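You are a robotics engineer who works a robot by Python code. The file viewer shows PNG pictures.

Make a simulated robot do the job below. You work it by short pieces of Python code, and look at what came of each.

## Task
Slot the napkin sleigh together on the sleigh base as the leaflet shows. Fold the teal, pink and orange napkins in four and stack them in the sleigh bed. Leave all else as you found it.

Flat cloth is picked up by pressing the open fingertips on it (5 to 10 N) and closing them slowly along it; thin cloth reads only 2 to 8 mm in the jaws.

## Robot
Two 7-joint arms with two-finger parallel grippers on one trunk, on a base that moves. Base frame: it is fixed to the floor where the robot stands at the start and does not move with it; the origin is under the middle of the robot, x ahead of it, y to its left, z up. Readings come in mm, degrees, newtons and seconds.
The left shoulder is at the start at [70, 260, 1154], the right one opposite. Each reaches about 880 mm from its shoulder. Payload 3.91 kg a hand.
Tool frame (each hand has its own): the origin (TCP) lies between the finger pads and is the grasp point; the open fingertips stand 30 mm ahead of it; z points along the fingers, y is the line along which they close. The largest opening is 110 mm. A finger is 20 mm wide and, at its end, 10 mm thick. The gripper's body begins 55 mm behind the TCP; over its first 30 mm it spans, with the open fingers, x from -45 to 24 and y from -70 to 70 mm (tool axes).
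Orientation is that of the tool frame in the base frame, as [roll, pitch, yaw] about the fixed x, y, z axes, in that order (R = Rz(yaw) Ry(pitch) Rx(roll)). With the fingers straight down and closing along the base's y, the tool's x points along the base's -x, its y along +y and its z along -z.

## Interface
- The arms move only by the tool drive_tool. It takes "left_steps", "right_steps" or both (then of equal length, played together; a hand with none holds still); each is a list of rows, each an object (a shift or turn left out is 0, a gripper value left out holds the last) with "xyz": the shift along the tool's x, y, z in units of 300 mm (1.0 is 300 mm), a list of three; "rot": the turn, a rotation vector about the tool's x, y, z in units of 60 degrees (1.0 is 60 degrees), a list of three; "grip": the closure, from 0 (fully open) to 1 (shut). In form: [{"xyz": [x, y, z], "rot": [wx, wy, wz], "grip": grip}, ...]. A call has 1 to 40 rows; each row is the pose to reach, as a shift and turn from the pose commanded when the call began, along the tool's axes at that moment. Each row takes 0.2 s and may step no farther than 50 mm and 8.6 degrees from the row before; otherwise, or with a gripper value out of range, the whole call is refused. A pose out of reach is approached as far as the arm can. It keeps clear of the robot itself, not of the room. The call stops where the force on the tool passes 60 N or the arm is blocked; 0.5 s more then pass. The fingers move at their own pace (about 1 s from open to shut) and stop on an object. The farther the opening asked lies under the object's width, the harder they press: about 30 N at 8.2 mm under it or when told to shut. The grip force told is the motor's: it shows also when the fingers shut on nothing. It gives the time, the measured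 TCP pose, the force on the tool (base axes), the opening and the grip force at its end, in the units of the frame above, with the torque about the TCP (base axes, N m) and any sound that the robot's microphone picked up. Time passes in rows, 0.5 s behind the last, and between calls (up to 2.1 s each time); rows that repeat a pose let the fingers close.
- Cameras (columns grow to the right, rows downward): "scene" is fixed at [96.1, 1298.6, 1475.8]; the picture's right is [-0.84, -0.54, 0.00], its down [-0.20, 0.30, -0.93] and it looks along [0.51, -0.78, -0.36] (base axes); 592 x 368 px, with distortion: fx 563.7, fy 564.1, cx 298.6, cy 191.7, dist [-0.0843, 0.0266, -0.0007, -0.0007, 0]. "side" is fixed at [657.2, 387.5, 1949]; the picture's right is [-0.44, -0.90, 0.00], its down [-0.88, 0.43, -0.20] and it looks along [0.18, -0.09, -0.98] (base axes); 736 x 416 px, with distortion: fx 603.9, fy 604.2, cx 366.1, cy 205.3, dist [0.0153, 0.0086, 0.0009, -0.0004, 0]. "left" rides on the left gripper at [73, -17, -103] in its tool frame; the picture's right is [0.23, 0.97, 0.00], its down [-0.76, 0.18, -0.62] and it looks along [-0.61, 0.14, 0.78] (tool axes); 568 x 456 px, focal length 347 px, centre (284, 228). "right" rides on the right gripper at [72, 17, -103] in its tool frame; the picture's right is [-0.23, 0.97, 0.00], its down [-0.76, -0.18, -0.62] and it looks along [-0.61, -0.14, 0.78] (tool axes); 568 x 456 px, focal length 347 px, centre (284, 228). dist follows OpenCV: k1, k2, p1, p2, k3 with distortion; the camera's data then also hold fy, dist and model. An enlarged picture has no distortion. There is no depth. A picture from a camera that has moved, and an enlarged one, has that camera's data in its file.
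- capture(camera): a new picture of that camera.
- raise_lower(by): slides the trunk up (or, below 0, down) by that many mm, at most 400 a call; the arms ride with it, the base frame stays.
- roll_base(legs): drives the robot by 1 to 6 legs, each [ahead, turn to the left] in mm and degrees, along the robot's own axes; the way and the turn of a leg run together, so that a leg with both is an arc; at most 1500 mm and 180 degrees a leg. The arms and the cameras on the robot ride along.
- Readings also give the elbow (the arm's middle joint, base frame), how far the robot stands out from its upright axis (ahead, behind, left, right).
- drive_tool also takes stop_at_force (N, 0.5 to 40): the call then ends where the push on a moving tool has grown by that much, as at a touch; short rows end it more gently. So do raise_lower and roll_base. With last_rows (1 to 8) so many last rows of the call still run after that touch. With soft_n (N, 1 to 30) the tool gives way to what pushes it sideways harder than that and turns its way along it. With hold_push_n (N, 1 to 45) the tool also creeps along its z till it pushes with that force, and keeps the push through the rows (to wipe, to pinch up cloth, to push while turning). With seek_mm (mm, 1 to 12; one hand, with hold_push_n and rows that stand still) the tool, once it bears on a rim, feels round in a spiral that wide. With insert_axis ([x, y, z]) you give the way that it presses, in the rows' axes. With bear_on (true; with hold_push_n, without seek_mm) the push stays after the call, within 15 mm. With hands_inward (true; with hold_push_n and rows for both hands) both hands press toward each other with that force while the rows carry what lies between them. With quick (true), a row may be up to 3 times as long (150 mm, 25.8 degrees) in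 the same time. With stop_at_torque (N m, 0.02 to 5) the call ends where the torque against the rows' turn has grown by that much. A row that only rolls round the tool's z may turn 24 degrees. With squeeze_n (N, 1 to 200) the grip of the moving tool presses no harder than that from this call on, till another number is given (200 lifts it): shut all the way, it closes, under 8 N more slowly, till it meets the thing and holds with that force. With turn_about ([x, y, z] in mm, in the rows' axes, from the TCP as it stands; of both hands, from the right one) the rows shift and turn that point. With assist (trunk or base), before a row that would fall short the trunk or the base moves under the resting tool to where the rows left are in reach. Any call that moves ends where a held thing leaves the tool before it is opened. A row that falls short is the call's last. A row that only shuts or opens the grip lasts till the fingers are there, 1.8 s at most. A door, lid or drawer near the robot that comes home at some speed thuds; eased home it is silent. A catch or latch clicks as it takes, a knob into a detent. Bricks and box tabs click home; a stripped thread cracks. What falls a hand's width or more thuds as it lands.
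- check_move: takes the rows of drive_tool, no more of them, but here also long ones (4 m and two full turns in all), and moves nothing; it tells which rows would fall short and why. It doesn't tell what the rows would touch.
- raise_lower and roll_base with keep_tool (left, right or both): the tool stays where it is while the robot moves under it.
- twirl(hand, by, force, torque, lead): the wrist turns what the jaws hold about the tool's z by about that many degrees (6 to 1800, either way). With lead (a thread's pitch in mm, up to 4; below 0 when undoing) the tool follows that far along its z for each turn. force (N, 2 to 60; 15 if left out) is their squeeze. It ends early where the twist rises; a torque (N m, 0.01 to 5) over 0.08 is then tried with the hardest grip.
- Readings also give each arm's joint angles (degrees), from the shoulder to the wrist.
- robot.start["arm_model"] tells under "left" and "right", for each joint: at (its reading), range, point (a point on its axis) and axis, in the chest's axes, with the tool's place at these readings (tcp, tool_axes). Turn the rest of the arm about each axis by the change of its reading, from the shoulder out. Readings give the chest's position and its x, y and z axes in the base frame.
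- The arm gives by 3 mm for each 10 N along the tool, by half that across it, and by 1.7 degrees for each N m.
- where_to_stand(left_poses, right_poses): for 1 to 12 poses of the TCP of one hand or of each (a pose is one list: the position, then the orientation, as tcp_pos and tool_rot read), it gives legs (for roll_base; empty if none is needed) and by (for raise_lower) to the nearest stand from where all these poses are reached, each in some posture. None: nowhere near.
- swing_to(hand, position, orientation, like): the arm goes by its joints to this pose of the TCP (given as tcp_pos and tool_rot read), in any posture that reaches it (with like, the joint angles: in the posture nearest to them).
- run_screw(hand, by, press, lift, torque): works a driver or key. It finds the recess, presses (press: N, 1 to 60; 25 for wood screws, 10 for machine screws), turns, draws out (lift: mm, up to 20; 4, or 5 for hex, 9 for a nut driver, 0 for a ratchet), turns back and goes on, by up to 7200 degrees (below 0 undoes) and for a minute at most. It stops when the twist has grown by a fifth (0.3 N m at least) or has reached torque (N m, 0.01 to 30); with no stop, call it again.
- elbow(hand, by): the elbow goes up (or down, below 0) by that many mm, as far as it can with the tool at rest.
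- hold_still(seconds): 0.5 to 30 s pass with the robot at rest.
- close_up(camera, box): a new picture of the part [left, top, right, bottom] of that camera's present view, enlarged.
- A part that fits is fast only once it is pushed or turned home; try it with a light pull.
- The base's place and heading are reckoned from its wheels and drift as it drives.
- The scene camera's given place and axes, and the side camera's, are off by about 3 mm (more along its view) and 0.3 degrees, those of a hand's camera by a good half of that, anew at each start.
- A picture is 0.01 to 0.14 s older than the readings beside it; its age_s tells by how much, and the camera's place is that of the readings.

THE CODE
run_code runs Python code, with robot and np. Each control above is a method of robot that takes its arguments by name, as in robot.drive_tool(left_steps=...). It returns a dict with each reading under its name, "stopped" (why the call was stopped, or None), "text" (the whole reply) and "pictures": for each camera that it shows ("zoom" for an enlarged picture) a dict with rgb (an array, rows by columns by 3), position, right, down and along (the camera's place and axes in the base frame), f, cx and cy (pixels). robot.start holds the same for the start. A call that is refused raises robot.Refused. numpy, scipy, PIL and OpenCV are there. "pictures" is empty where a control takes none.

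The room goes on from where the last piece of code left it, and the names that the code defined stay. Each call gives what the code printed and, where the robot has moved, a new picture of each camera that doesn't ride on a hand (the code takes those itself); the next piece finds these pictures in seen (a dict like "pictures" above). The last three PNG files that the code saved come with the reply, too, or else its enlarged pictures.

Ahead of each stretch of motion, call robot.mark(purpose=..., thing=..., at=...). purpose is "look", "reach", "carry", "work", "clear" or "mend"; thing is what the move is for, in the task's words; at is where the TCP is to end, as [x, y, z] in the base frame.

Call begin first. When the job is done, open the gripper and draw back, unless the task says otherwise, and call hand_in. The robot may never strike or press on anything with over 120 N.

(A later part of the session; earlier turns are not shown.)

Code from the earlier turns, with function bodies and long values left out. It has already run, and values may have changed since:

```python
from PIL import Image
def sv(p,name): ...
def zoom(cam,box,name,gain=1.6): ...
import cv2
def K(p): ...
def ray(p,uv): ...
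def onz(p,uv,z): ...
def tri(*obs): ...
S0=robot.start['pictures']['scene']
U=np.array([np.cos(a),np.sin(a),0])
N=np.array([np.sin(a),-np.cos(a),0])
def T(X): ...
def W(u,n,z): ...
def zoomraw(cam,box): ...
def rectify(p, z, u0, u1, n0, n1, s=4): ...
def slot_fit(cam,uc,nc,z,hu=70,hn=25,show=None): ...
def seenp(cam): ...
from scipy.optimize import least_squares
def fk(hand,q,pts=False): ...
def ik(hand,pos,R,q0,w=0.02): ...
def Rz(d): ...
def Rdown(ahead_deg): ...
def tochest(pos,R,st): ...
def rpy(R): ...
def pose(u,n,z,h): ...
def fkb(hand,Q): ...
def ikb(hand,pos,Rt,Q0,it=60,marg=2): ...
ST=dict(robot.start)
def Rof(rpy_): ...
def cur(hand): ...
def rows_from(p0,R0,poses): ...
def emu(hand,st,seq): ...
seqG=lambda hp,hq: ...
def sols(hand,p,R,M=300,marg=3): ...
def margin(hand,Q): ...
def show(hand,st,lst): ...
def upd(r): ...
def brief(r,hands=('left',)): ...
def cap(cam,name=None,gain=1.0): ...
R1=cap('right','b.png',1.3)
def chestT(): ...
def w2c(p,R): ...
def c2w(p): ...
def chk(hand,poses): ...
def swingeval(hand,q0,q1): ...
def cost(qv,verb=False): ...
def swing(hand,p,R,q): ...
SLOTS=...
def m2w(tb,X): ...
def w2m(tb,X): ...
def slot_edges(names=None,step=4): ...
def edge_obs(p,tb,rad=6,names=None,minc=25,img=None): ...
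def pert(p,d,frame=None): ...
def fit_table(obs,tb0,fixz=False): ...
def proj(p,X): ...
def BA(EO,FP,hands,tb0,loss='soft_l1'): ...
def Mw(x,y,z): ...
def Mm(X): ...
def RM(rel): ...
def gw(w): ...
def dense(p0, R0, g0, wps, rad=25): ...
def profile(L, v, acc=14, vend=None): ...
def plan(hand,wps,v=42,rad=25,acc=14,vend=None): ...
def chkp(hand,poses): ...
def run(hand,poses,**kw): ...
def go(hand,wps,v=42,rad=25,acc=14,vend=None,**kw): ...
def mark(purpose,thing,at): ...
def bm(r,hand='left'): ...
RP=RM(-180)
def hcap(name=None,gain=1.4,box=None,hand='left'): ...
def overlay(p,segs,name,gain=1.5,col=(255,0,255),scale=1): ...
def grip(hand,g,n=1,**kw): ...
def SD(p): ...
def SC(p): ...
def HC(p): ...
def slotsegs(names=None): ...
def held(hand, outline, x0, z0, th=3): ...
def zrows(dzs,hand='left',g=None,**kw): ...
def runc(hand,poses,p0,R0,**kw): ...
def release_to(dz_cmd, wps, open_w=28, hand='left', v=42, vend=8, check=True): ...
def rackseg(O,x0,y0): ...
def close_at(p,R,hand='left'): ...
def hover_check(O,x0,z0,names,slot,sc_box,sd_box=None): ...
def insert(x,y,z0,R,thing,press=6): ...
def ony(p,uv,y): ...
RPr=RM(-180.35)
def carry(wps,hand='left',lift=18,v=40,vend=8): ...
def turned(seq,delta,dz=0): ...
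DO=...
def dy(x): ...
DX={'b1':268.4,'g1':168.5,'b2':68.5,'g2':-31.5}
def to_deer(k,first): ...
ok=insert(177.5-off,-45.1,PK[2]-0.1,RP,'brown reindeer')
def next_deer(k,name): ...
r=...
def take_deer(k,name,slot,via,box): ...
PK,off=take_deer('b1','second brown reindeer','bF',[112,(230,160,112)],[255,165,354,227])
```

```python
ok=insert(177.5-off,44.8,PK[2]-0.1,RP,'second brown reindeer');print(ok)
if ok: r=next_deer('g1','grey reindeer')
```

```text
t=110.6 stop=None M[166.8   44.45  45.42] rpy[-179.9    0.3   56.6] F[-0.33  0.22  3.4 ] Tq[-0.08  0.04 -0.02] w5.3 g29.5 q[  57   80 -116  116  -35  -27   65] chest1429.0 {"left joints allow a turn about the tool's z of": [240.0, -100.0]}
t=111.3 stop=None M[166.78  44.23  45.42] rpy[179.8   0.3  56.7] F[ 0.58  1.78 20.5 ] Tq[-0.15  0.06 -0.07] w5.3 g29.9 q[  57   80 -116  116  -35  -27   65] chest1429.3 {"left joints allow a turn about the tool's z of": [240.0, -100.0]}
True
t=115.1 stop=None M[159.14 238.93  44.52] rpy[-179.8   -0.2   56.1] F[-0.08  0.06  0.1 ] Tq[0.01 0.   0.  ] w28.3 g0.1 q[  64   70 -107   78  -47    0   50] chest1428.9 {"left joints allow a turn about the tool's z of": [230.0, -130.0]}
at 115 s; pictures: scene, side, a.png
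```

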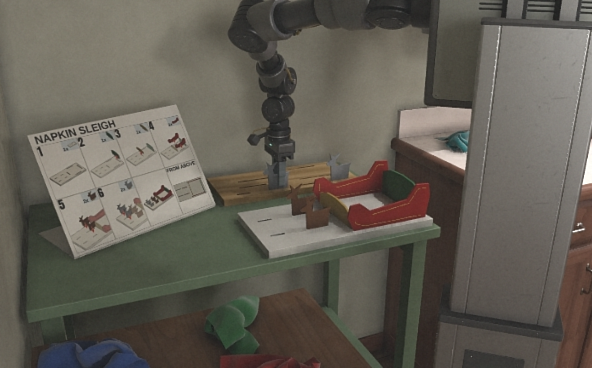

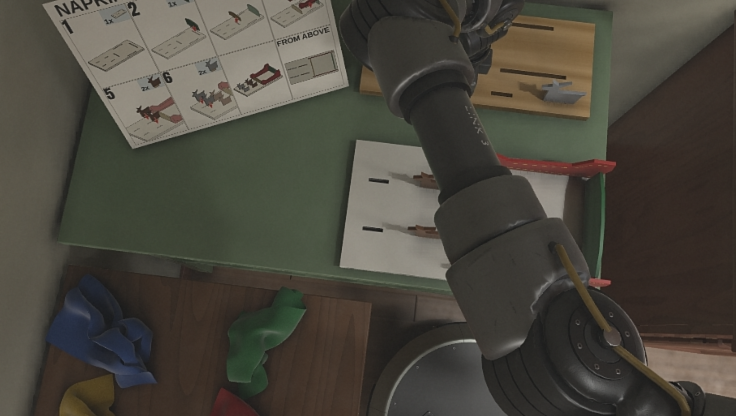

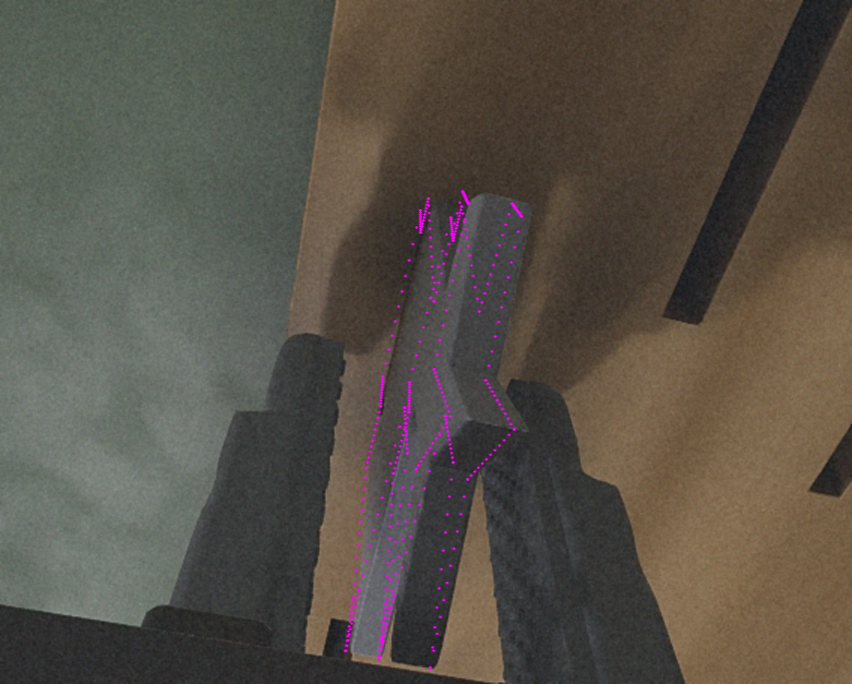

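```python
PK,off=take_deer('g1','grey reindeer','gN',[115,(268,130,115)],[235,190,334,252])
```

```text
t=116.2 stop=None M[158.17 238.73  45.22] rpy[-179.8   -0.2   56.1] F[0.06 0.08 0.2 ] Tq[-0.01  0.01  0.  ] w5.3 g30.1 q[  64   70 -107   78  -48    0   50] chest1428.9 {'left_mean force': [0.0, 0.0, 0.3], 'right_mean force': [-0.1, 0.2, 0.02], "left joints allow a turn about the tool's z of": [230.0, -130.0]}
19 every row is in reach
t=120.5 stop=None M[266.13 -45.71  73.12] rpy[-179.9    0.2   56.6] F[ 0.   0.  -0.2] Tq[0. 0. 0.] w5.3 g29.8 q[  44   94 -124  126  -12  -32   46] chest1428.9 {"left joints allow a turn about the tool's z of": [210.0, -120.0]}
slot by hand cam [277.92 -44.13   0.  ] yaw -0.10074227391967838 0.10659040995996821 16
at 120 s; pictures: scene, side, a.png, b.png
```

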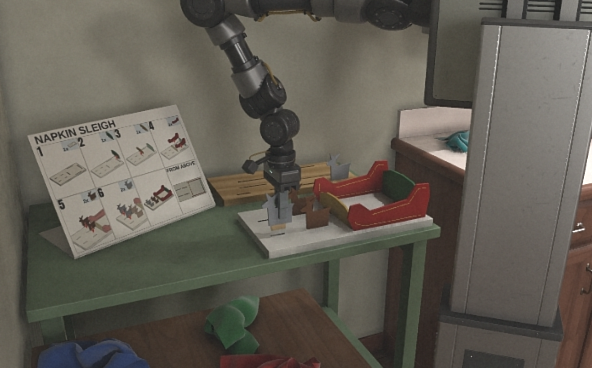

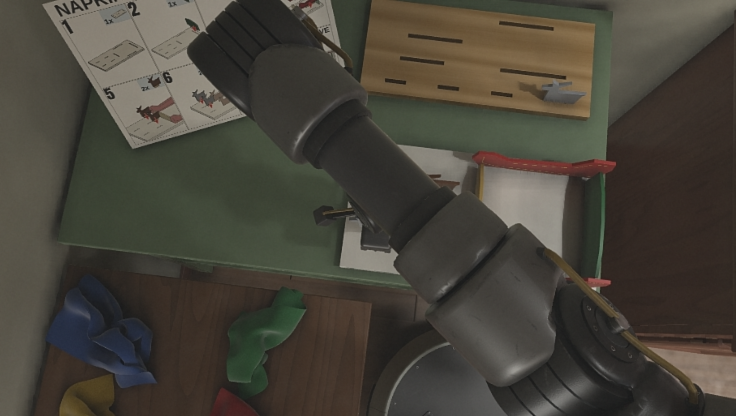

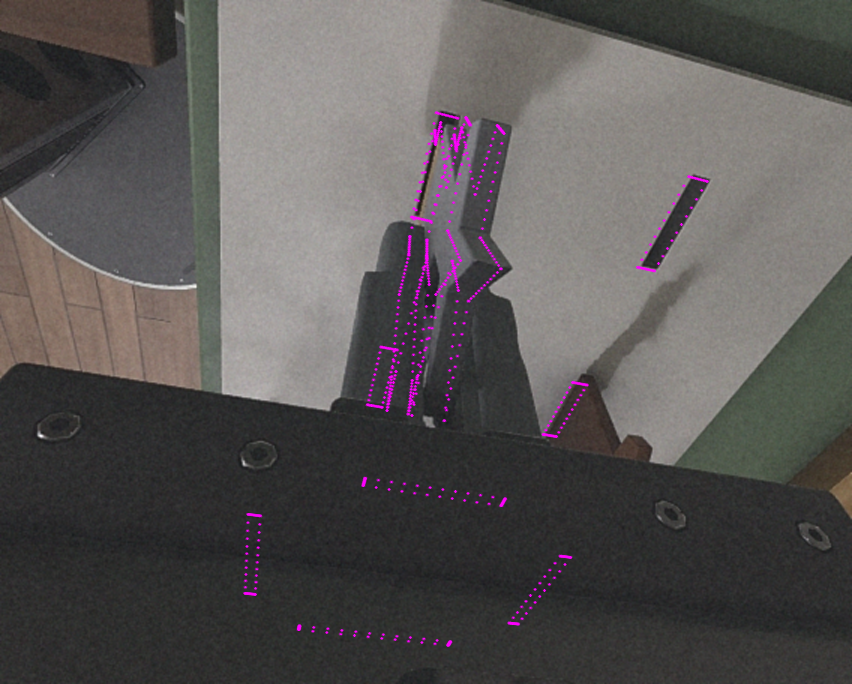

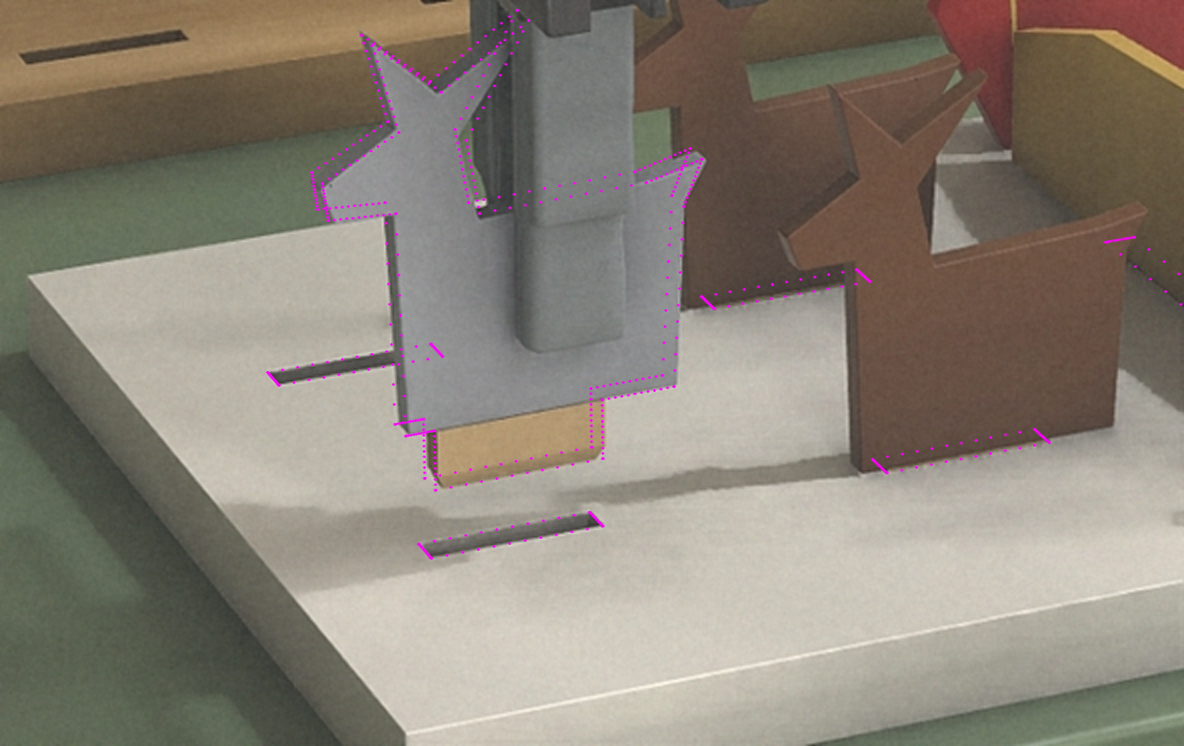

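```python
ok=insert(277.5-off,-45.0,PK[2]-0.1,RP,'grey reindeer');print(ok)
if ok: r=next_deer('g2','second grey reindeer')
```

```text
t=122.3 stop=None M[267.16 -45.43  45.32] rpy[179.9  -0.3  56.6] F[0.75 0.22 2.2 ] Tq[ 0.1  -0.05  0.01] w5.3 g30.5 q[  42   89 -126  122   -7  -32   46] chest1429.0 {"left joints allow a turn about the tool's z of": [210.0, -120.0]}
t=122.9 stop=None M[267.22 -45.7   45.22] rpy[179.6  -0.2  56.7] F[ 1.32  2.36 21.5 ] Tq[-0.12  0.03 -0.06] w5.3 g30.1 q[  42   89 -126  121   -6  -32   46] chest1429.3 {"left joints allow a turn about the tool's z of": [210.0, -120.0]}
True
t=128.1 stop=None M[-42.24 236.43  45.22] rpy[-179.8    0.2   55.7] F[ 0.06  0.08 -0.1 ] Tq[0.01 0.01 0.  ] w28.3 g0.2 q[ 63  48 -92  69 -63  -9  60] chest1429.2 {"left joints allow a turn about the tool's z of": [250.0, -120.0]}
at 128 s; pictures: scene, side, a.png
```

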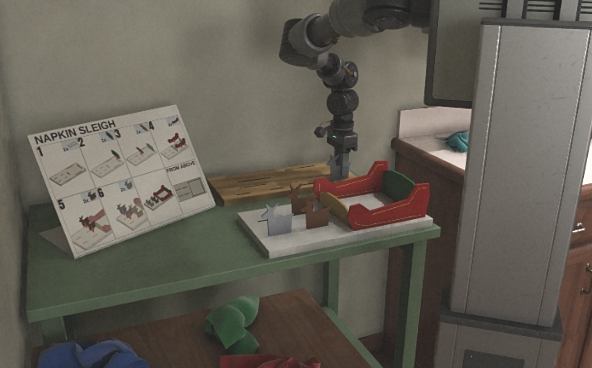

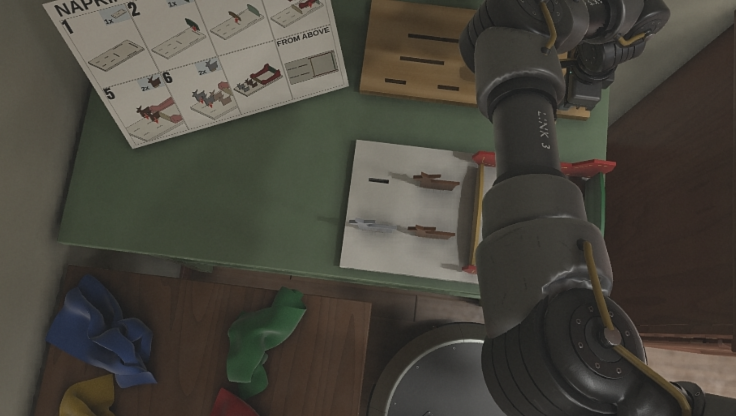

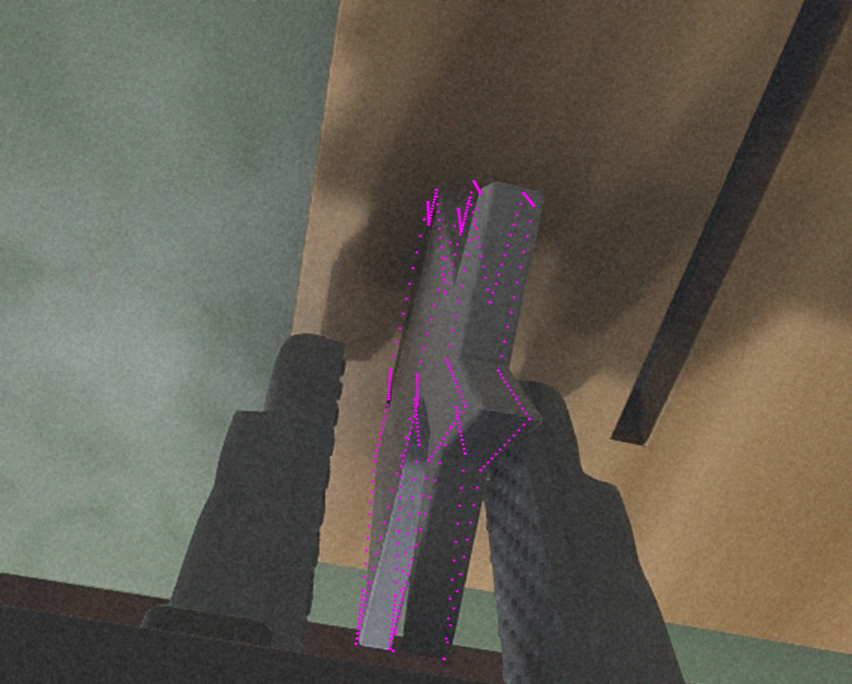

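```python
PK,off=take_deer('g2','second grey reindeer','gF',[110,(262,140,112)],[220,170,319,232])
```

```text
t=129.0 stop=None M[-41.86 237.02  45.12] rpy[180.   -0.3  56.2] F[-0.06 -0.08 -0.3 ] Tq[0.   0.   0.01] w5.3 g30.2 q[ 63  48 -92  69 -63  -9  60] chest1429.2 {'left_mean force': [-0.12, -0.01, -0.23], 'right_mean force': [-0.13, 0.05, 0.15], "left joints allow a turn about the tool's z of": [250.0, -120.0]}
21 every row is in reach
t=133.7 stop=None M[266.4   44.32  72.52] rpy[-179.9    0.2   56.8] F[-0.22  0.03 -0.2 ] Tq[ 0.03 -0.02  0.  ] w5.3 g30.4 q[  43   94 -108  115  -27  -19   50] chest1428.7 {"left joints allow a turn about the tool's z of": [220.0, -120.0]}
slot by hand cam [277.63  45.92   0.  ] yaw -0.1401070440552843 0.06577075793349818 16
at 134 s; pictures: scene, side, a.png, b.png
```

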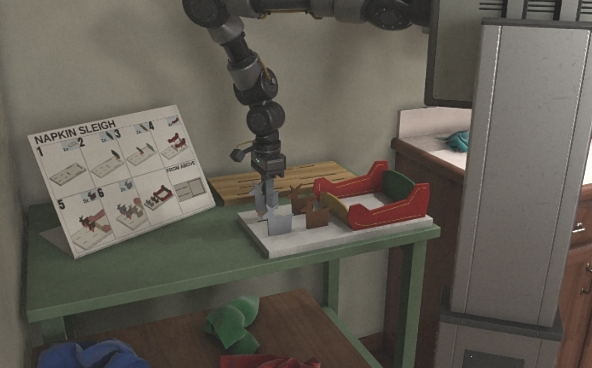

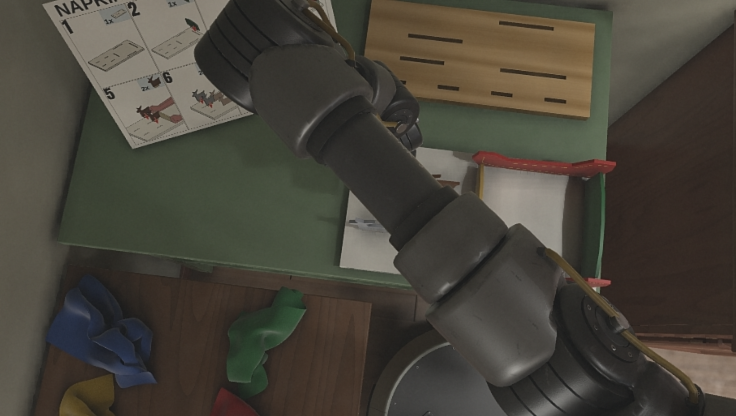

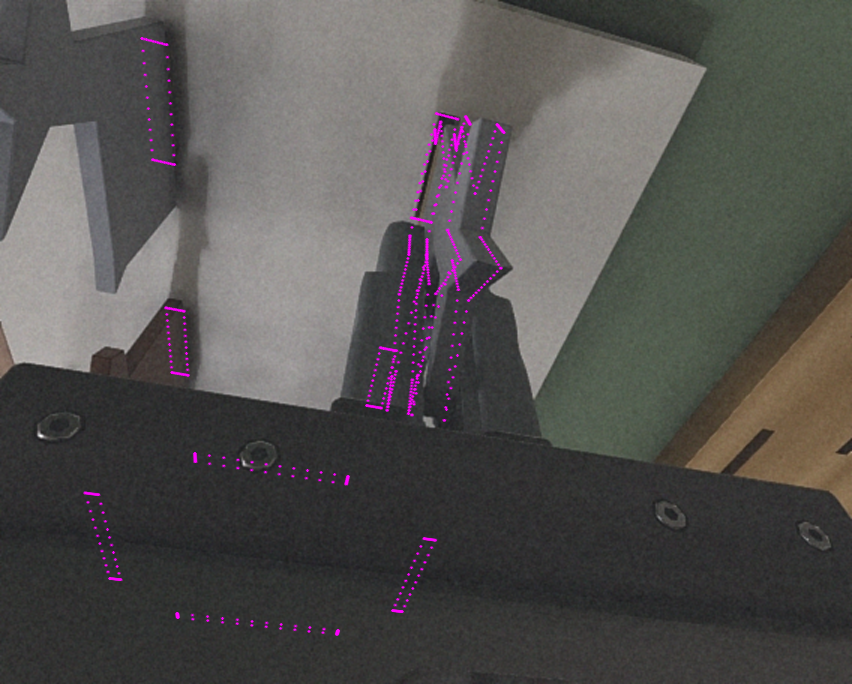

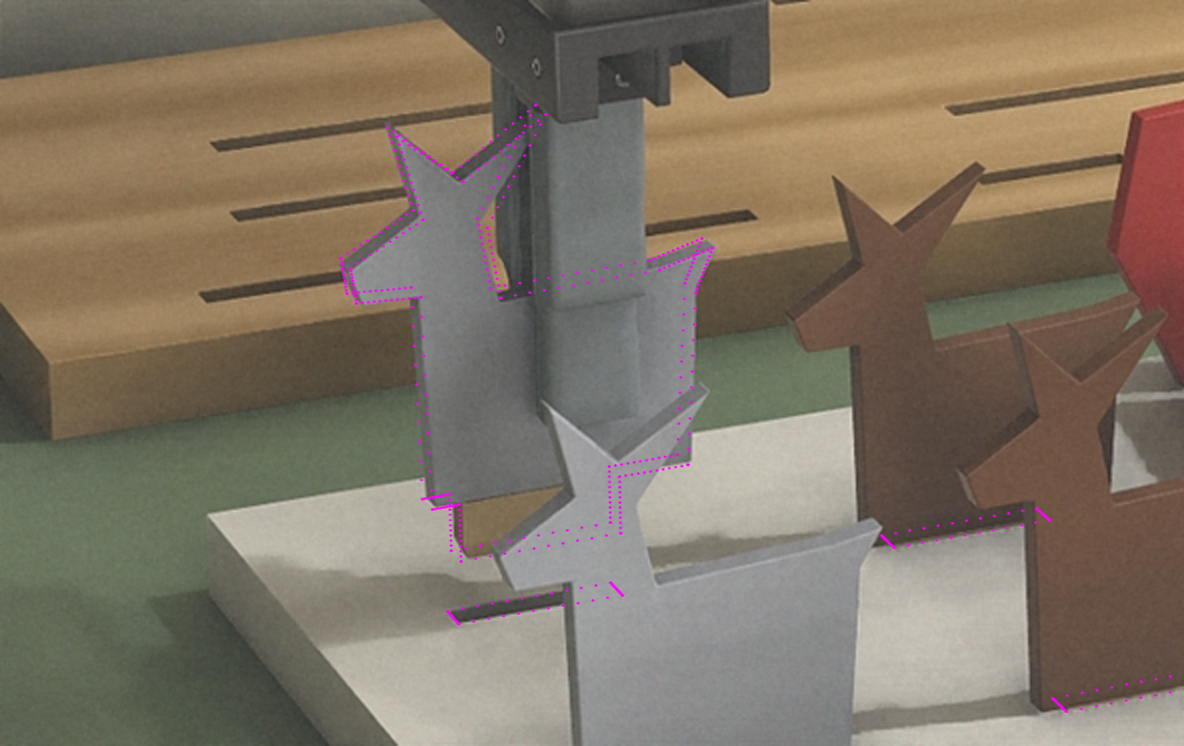

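```python
ok=insert(277.6-off,45.0,PK[2]-0.1,RP,'second grey reindeer');print(ok)
R2=cap('right','a.png',1.0)
print(T(R2['position']),ST['right_tcp_pos'],ST['right_joint angles'],ST['robot x, y, heading'])
ZC=926
for nm,uv in {'corner':(221,52),'pink':(210,285),'teal':(307,265),'front far':(0,245),'side':(365,265)}.items(): print(nm,T(onz(R1,uv,ZC)))
for nm,uv in {'teal':(467,143),'pink':(528,148),'backsplash':(402,137)}.items(): print(nm,T(onz(SC(S0),uv,ZC+5)))
```

```text
t=135.5 stop=None M[267.4   44.74  45.42] rpy[-179.9    0.1   56.3] F[-0.36 -0.    5.6 ] Tq[ 0.13 -0.09  0.01] w5.3 g30.3 q[  41   90 -109  111  -23  -19   49] chest1428.8 {"left joints allow a turn about the tool's z of": [220.0, -120.0]}
t=136.4 stop=None M[267.09  44.46  45.12] rpy[179.8  -0.1  56.3] F[ 0.02  0.94 20.2 ] Tq[ 0.4  -0.24 -0.01] w5.3 g29.9 q[  41   90 -109  111  -23  -19   49] chest1428.9 {"left joints allow a turn about the tool's z of": [220.0, -120.0]}
True
[ 122.1   279.67 1480.6 ] [302.4, -123.2, 1377.4] [154.2, 8.0, -128.9, 125.2, -32.3, 39.0, -154.6] [298.6, 264.4, -75.1]
corner [ 58.81 387.42 926.  ]
pink [-283.07  710.2   926.  ]
teal [-79.53 789.05 926.  ]
front far [-529.74  375.21  926.  ]
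side [ 16.35 862.4  926.  ]
teal [-114.37  812.97  931.  ]
pink [-267.43  685.7   931.  ]
backsplash [ 49.62 962.26 931.  ]
at 136 s; pictures: scene, side, a.png
```

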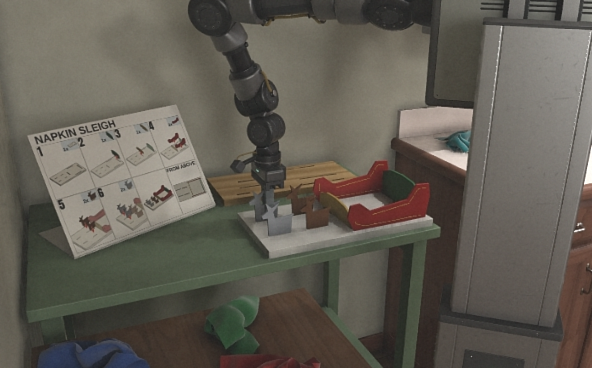

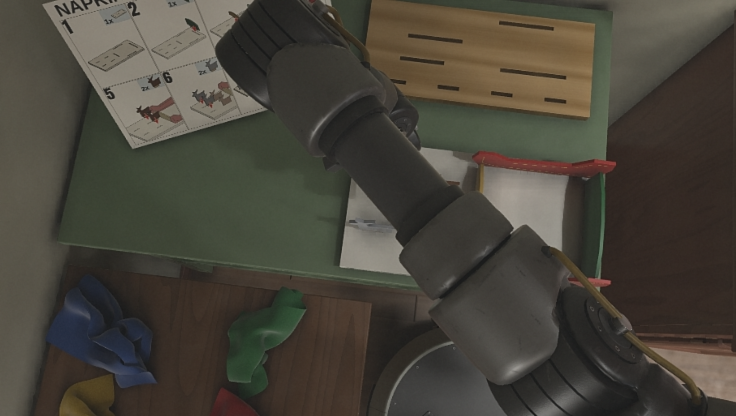

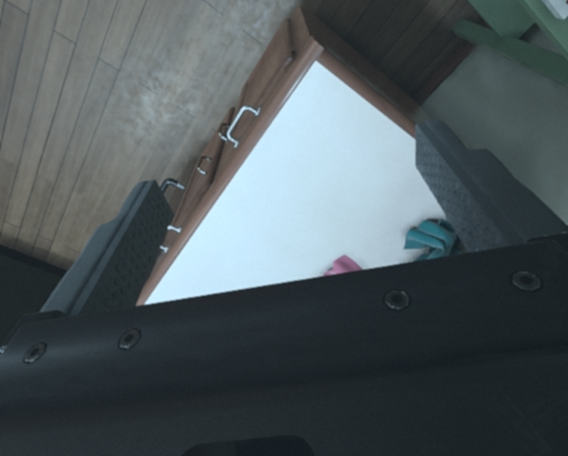

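```python
def onu(p,uv,u):
    o,v=ray(p,uv);return o+v*(u-o@U)/(v@U)
def onn(p,uv,n):
    o,v=ray(p,uv);return o+v*(n-o@N)/(v@N)
im=np.asarray(S0['rgb'])[0:120,380:592];Image.fromarray(cv2.resize(np.clip(im*1.8,0,255).astype('uint8'),None,fx=5,fy=5,interpolation=cv2.INTER_CUBIC)).save('a.png')
z3s=dict(S0)
# points read from the earlier enlarged start picture (box 380,0,592,150; centre-fitted)
for nm,uv in {'cab rear bottom':(406,5),'cab front bottom':(462,11),'radio rear bottom':(423,34),'radio front bottom':(471,42),'radio front top':(472,15),'radio rear top':(424,10)}.items():
    print(nm,[np.round(T(onu(SC(S0),uv,u))) for u in (60,0,-60)])
print('backsplash top',T(onu(SC(S0),(400,110),55)))
```

```text
cab rear bottom [array([  60.,  973., 1374.]), array([   0., 1061., 1368.]), array([ -60., 1148., 1362.])]
cab front bottom [array([  60.,  695., 1373.]), array([  -0.,  767., 1367.]), array([ -60.,  839., 1362.])]
radio rear bottom [array([  60.,  871., 1292.]), array([  -0.,  952., 1282.]), array([ -60., 1034., 1271.])]
radio front bottom [array([  60.,  644., 1293.]), array([   0.,  713., 1283.]), array([ -60.,  783., 1272.])]
radio front top [array([  60.,  651., 1365.]), array([  -0.,  721., 1359.]), array([ -60.,  790., 1353.])]
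radio rear top [array([  60.,  874., 1364.]), array([   0.,  956., 1358.]), array([ -60., 1038., 1352.])]
backsplash top [  55.    977.46 1024.36]
at 136 s; pictures: a.png
```

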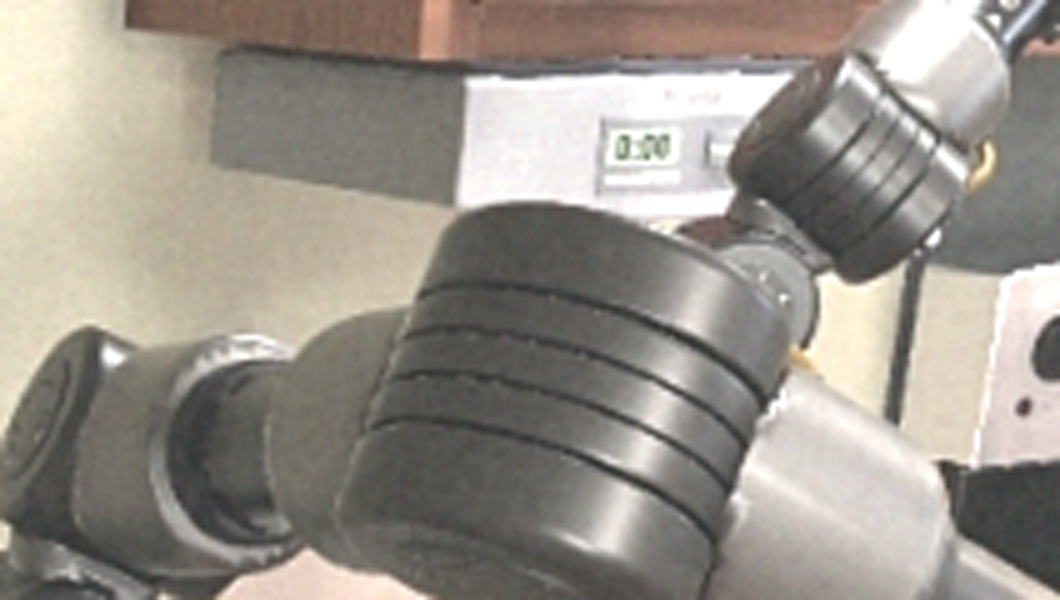

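```python
c,Rc=chestT();hd_=ST['robot x, y, heading'][2]
pr=c2w([400,240,-140]);Rr=Rdown(hd_-48)
p=Mm(cur('left')[0])
wps=[(Mw(p[0],p[1],150),RP),(pr,Rr)]
print(Mm(pr),chk('left',wps))
q=np.array(ST['left_joint angles'])
at,L=dense(cur('left')[0],RP,0,wps)
for s in np.linspace(0,L,14):
    pp,RR,_=at(s);q,e=ik('left',*w2c(pp,RR),q)
print(q,e);t_,R_,P_=fk('left',q,True);print(P_,np.linalg.norm(P_[:,:2],axis=1))
for nm,uv,z in [('handle1',(140,88),800),('handle2',(33,190),800),('black a',(75,137),830),('black b',(0,205),830)]: print(nm,T(onz(R1,uv,z)))
for nm,a_,b_ in [('drawer handle',(152,85),(243,109)),('drawer handle b',(123,106),(228,133)),('black',(75,137),(170,180))]:
    X,e=tri((R1,a_),(R2,b_));print(nm,T(X),e)
print(T(onn(SC(S0),(557,224),345)),T(onn(SC(S0),(585,222),345)))
```

```text
[-132.74    7.79  407.88] left hand would fall short: row 2 (row 2: joint 2, 4 at its end (1 is at the shoulder); short by 287.0 mm and 0.0 degrees; another posture of the arm reaches the last pose; with assist the robot looks for a place from which the rows are in reach)
[ 142.45   27.65 -138.56  133.59  -46.66   21.22  136.43] 0.0012627100797821297
[[ 69.8  187.6    0.1 ]
 [ 69.8  260.     0.11]
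 [131.04 312.69  79.86]
 [298.28 417.4  259.3 ]
 [372.13 242.5  122.31]
 [400.09 240.31  49.99]
 [400.01 240.23  -5.01]] [200.16 269.21 339.04 513.03 444.17 466.71 466.61]
handle1 [-129.29  350.26  800.  ]
handle2 [-487.92  346.4   800.  ]
black a [-282.37  333.49  830.  ]
black b [-548.59  323.72  830.  ]
drawer handle [-158.94  361.3   691.34] [0.6, 0.6]
drawer handle b [-185.94  351.36  789.56] [0.5, 0.5]
black [-802.07  310.44  155.09] [0.3, 0.3]
[-52.16 345.   837.65] [-167.76  345.    821.64]
at 136 s; pictures: scene, side
```

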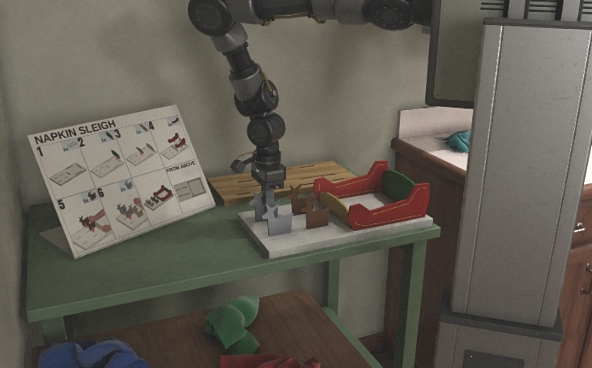

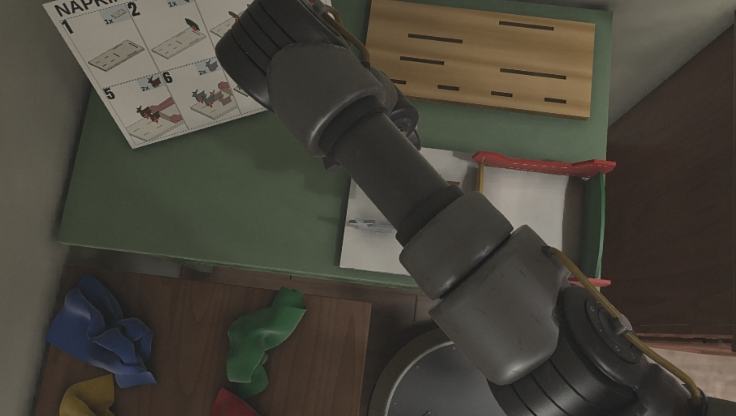

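```python
pr=c2w([430,240,-150]);print(Mm(pr))
for wps in ([(Mw(p[0],p[1],140),RP),(Mw(90,120,170),RP),(Mw(-70,90,280),RP),(pr,Rr)],):
    at,L=dense(cur('left')[0],RP,0,wps,40);ps=[at(s) for s in profile(L,42)]
    print(len(ps),chkp('left',ps))
    q=np.array(ST['left_joint angles'])
    for pp,RR,_ in ps:
        q,e=ik('left',*w2c(pp,RR),q)
    print(np.round(q),e)
```

```text
[-152.72   30.18  397.89]
18 every row is in reach
[115.  38. -99. 127. -83.  19. 131.] 0.00020964138575223673
at 136 s; pictures: scene, side
```

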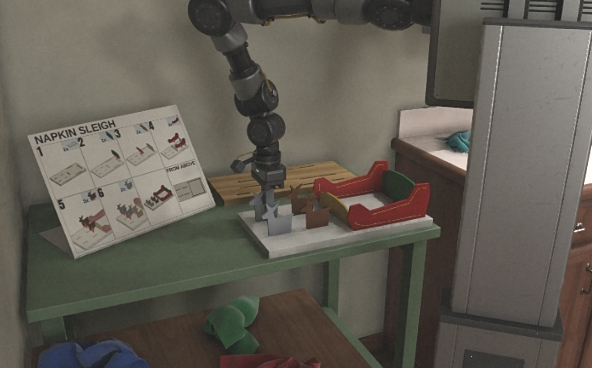

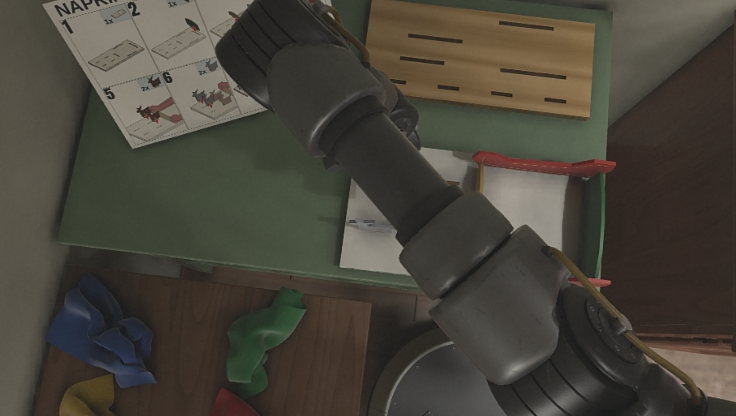

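```python
mark('clear','second grey reindeer',pr)
r=release_to(6.9,wps,vend=14,open_w=40);bm(r)
print(r['stands out'],r['left_elbow'],w2c(r['left_elbow'],np.eye(3))[0],w2c(r['right_elbow'],np.eye(3))[0])
zoom('scene',[225,150,445,260],'a.png',1.5)
```

```text
t=141.4 stop=None M[-152.5    31.07  398.82] rpy[179.9   0.   57. ] F[-0.03  0.14 -0.4 ] Tq[0.01 0.   0.  ] w40.3 g0.0 q[ 126   35 -116  127  -70   20  132] chest1428.8 {"left joints allow a turn about the tool's z of": [300.0, -40.0]}
[490.0, 280.0, 530.0, 370.0] [826.0, 48.0, 1608.0] [341.97 454.34 179.51] [ 251.19 -290.04  332.15]
at 141 s; pictures: scene, side, a.png
```

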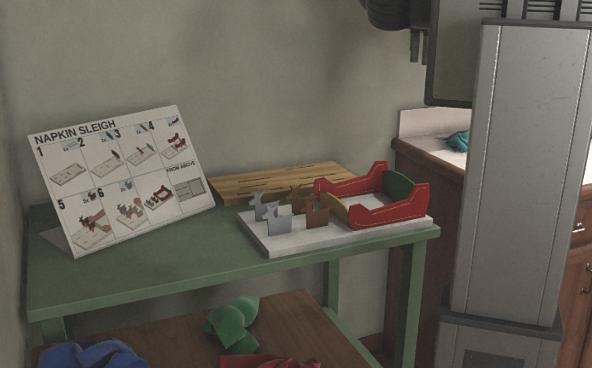

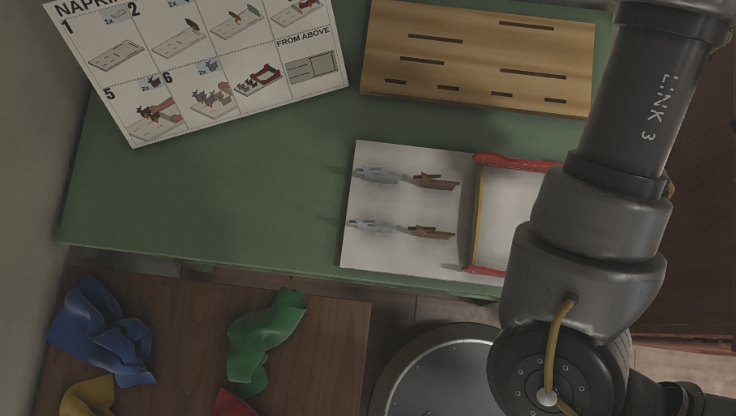

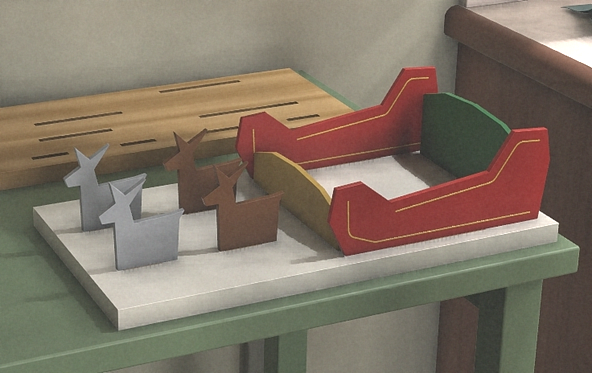

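```python
def legs_sim(x,legs):
    x=np.array(x,float)
    for d,a_ in legs:
        for k in range(50):
            h=np.radians(x[2]+a_/100);x[:2]+=d/50*np.array([np.cos(h),np.sin(h)]);x[2]+=a_/50
    return x
x0=np.array(ST['robot x, y, heading']);goal=np.r_[W(-150,50,0)[:2],-33.5]
def lg(v): return [[0,v[0]],[v[1],0],[70,goal[2]-x0[2]-v[0]]]
s=least_squares(lambda v:(legs_sim(x0,lg(v))-goal)[:2],[-58,500]);legs=[[float(a_),float(b_)] for a_,b_ in lg(s.x)];print(legs,T(np.r_[legs_sim(x0,legs[:2])[:2],0]))
mark('reach','teal napkin',W(-100,780,990))
r=upd(robot.roll_base(legs=legs));print(r['stopped'],r['robot x, y, heading'],T(r['chest position']))
L4=cap('left','a.png',1.0);R4=cap('right','b.png',1.0)
zoom('scene',[410,90,592,210],'c.png',1.0)
```

```text
[[0.0, -58.95071367442226], [495.98402639005644, 0.0], [70.0, 100.55071367442225]] [-102.43   11.25    0.  ]
None [-34.3, -161.6, -32.4] [-153.4    58.04 1428.8 ]
at 151 s; pictures: scene, side, a.png, b.png, c.png
```

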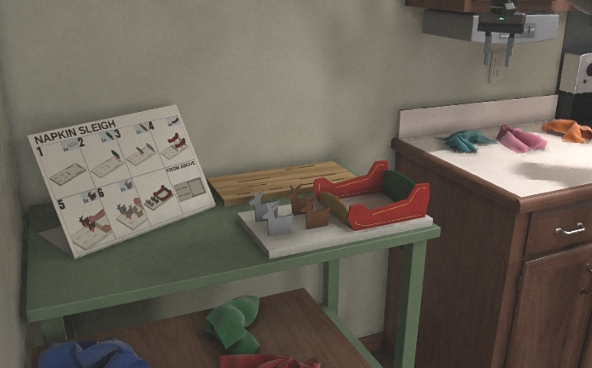

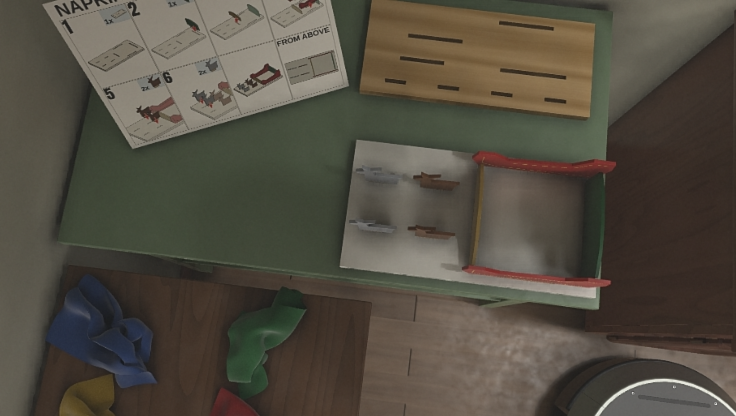

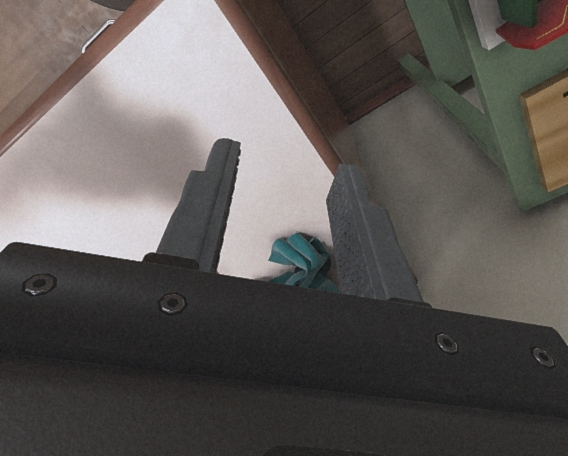

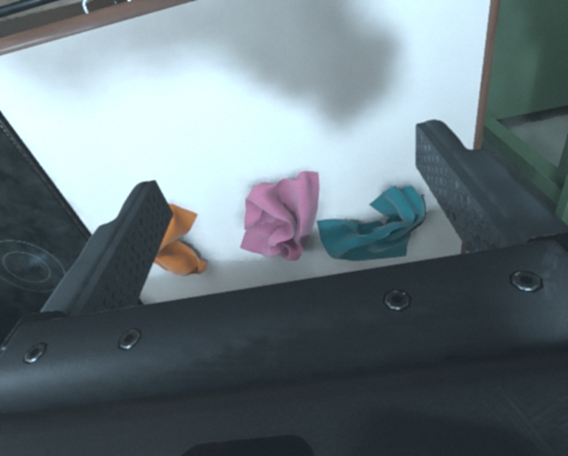

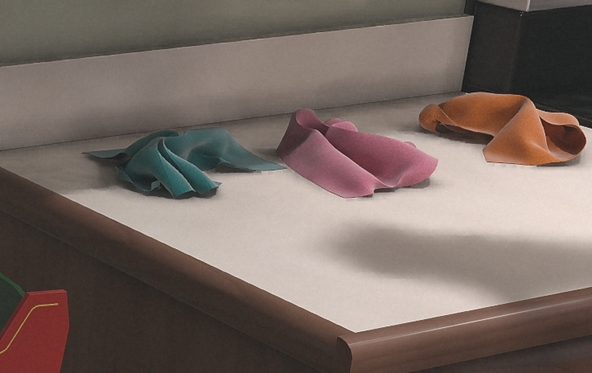

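```python
def zoom2(cam,box,name,gain=1.0,scale=1.6,gamma=1.0):
    p=zoomraw(cam,box);im=np.clip(np.asarray(p['rgb']).astype(float)*gain,0,255)
    im=(255*(im/255)**gamma).astype('uint8')
    Image.fromarray(cv2.resize(im,None,fx=scale,fy=scale,interpolation=cv2.INTER_CUBIC)).save(name);p['sc']=scale;return p
tR_=zoom2('right',[310,170,435,270],'a.png',gamma=0.8)
tL_=zoom2('left',[250,220,355,304],'b.png',gamma=0.7)
tS_=zoom2('scene',[420,110,519,172],'c.png',scale=2,gamma=0.7)
```

```text
at 151 s; pictures: a.png, b.png, c.png
```

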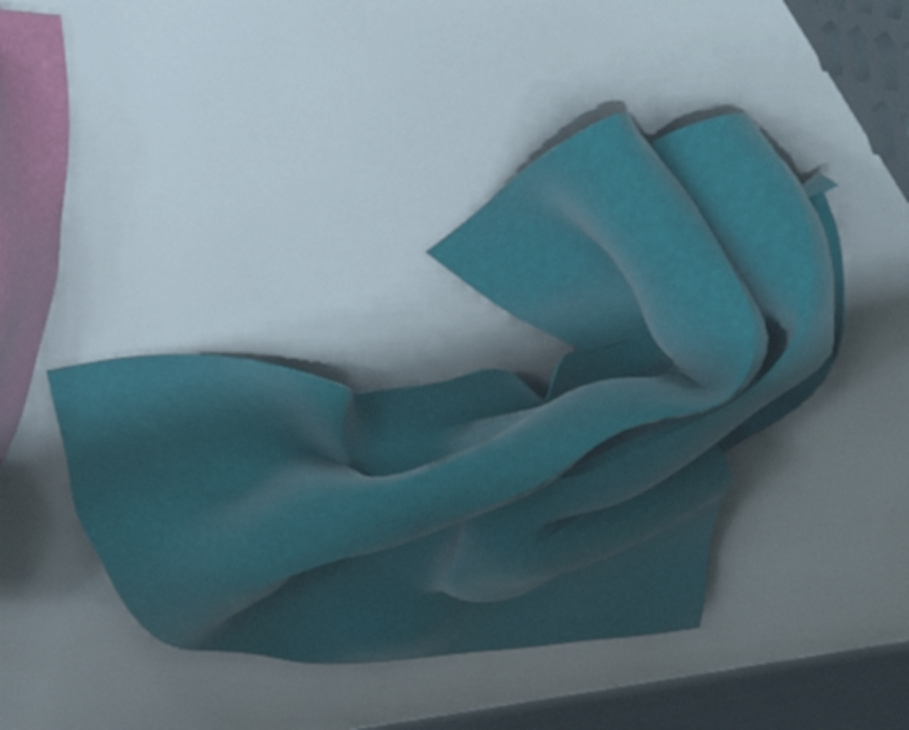

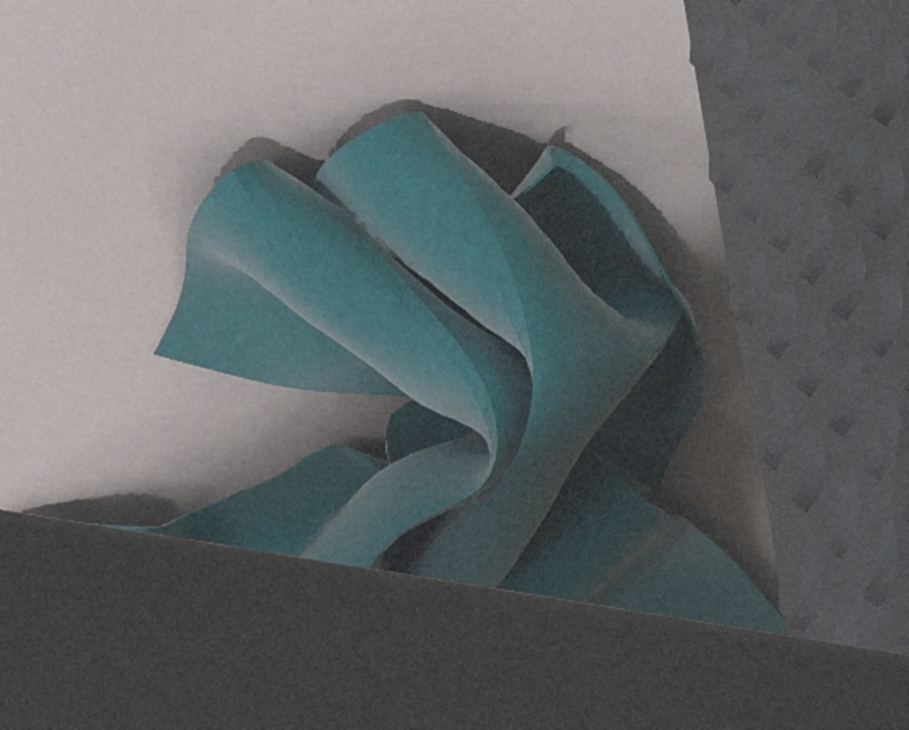

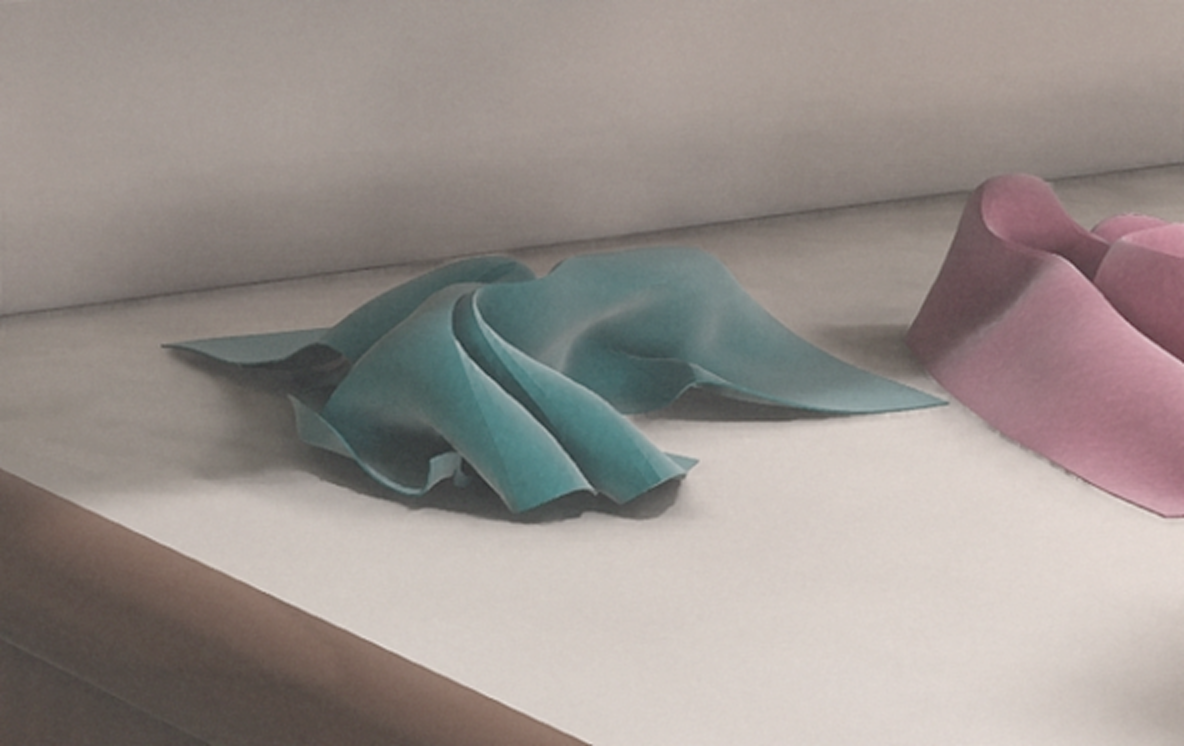

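```python
pR_=zoom2('right',[215,160,340,270],'a.png',gamma=0.9)
pS_=zoom2('scene',[490,105,592,169],'b.png',scale=2,gamma=0.8)
cS_=zoom2('scene',[385,0,592,215],'c.png',scale=2,gamma=0.8)
```

```text
at 151 s; pictures: a.png, b.png, c.png
```

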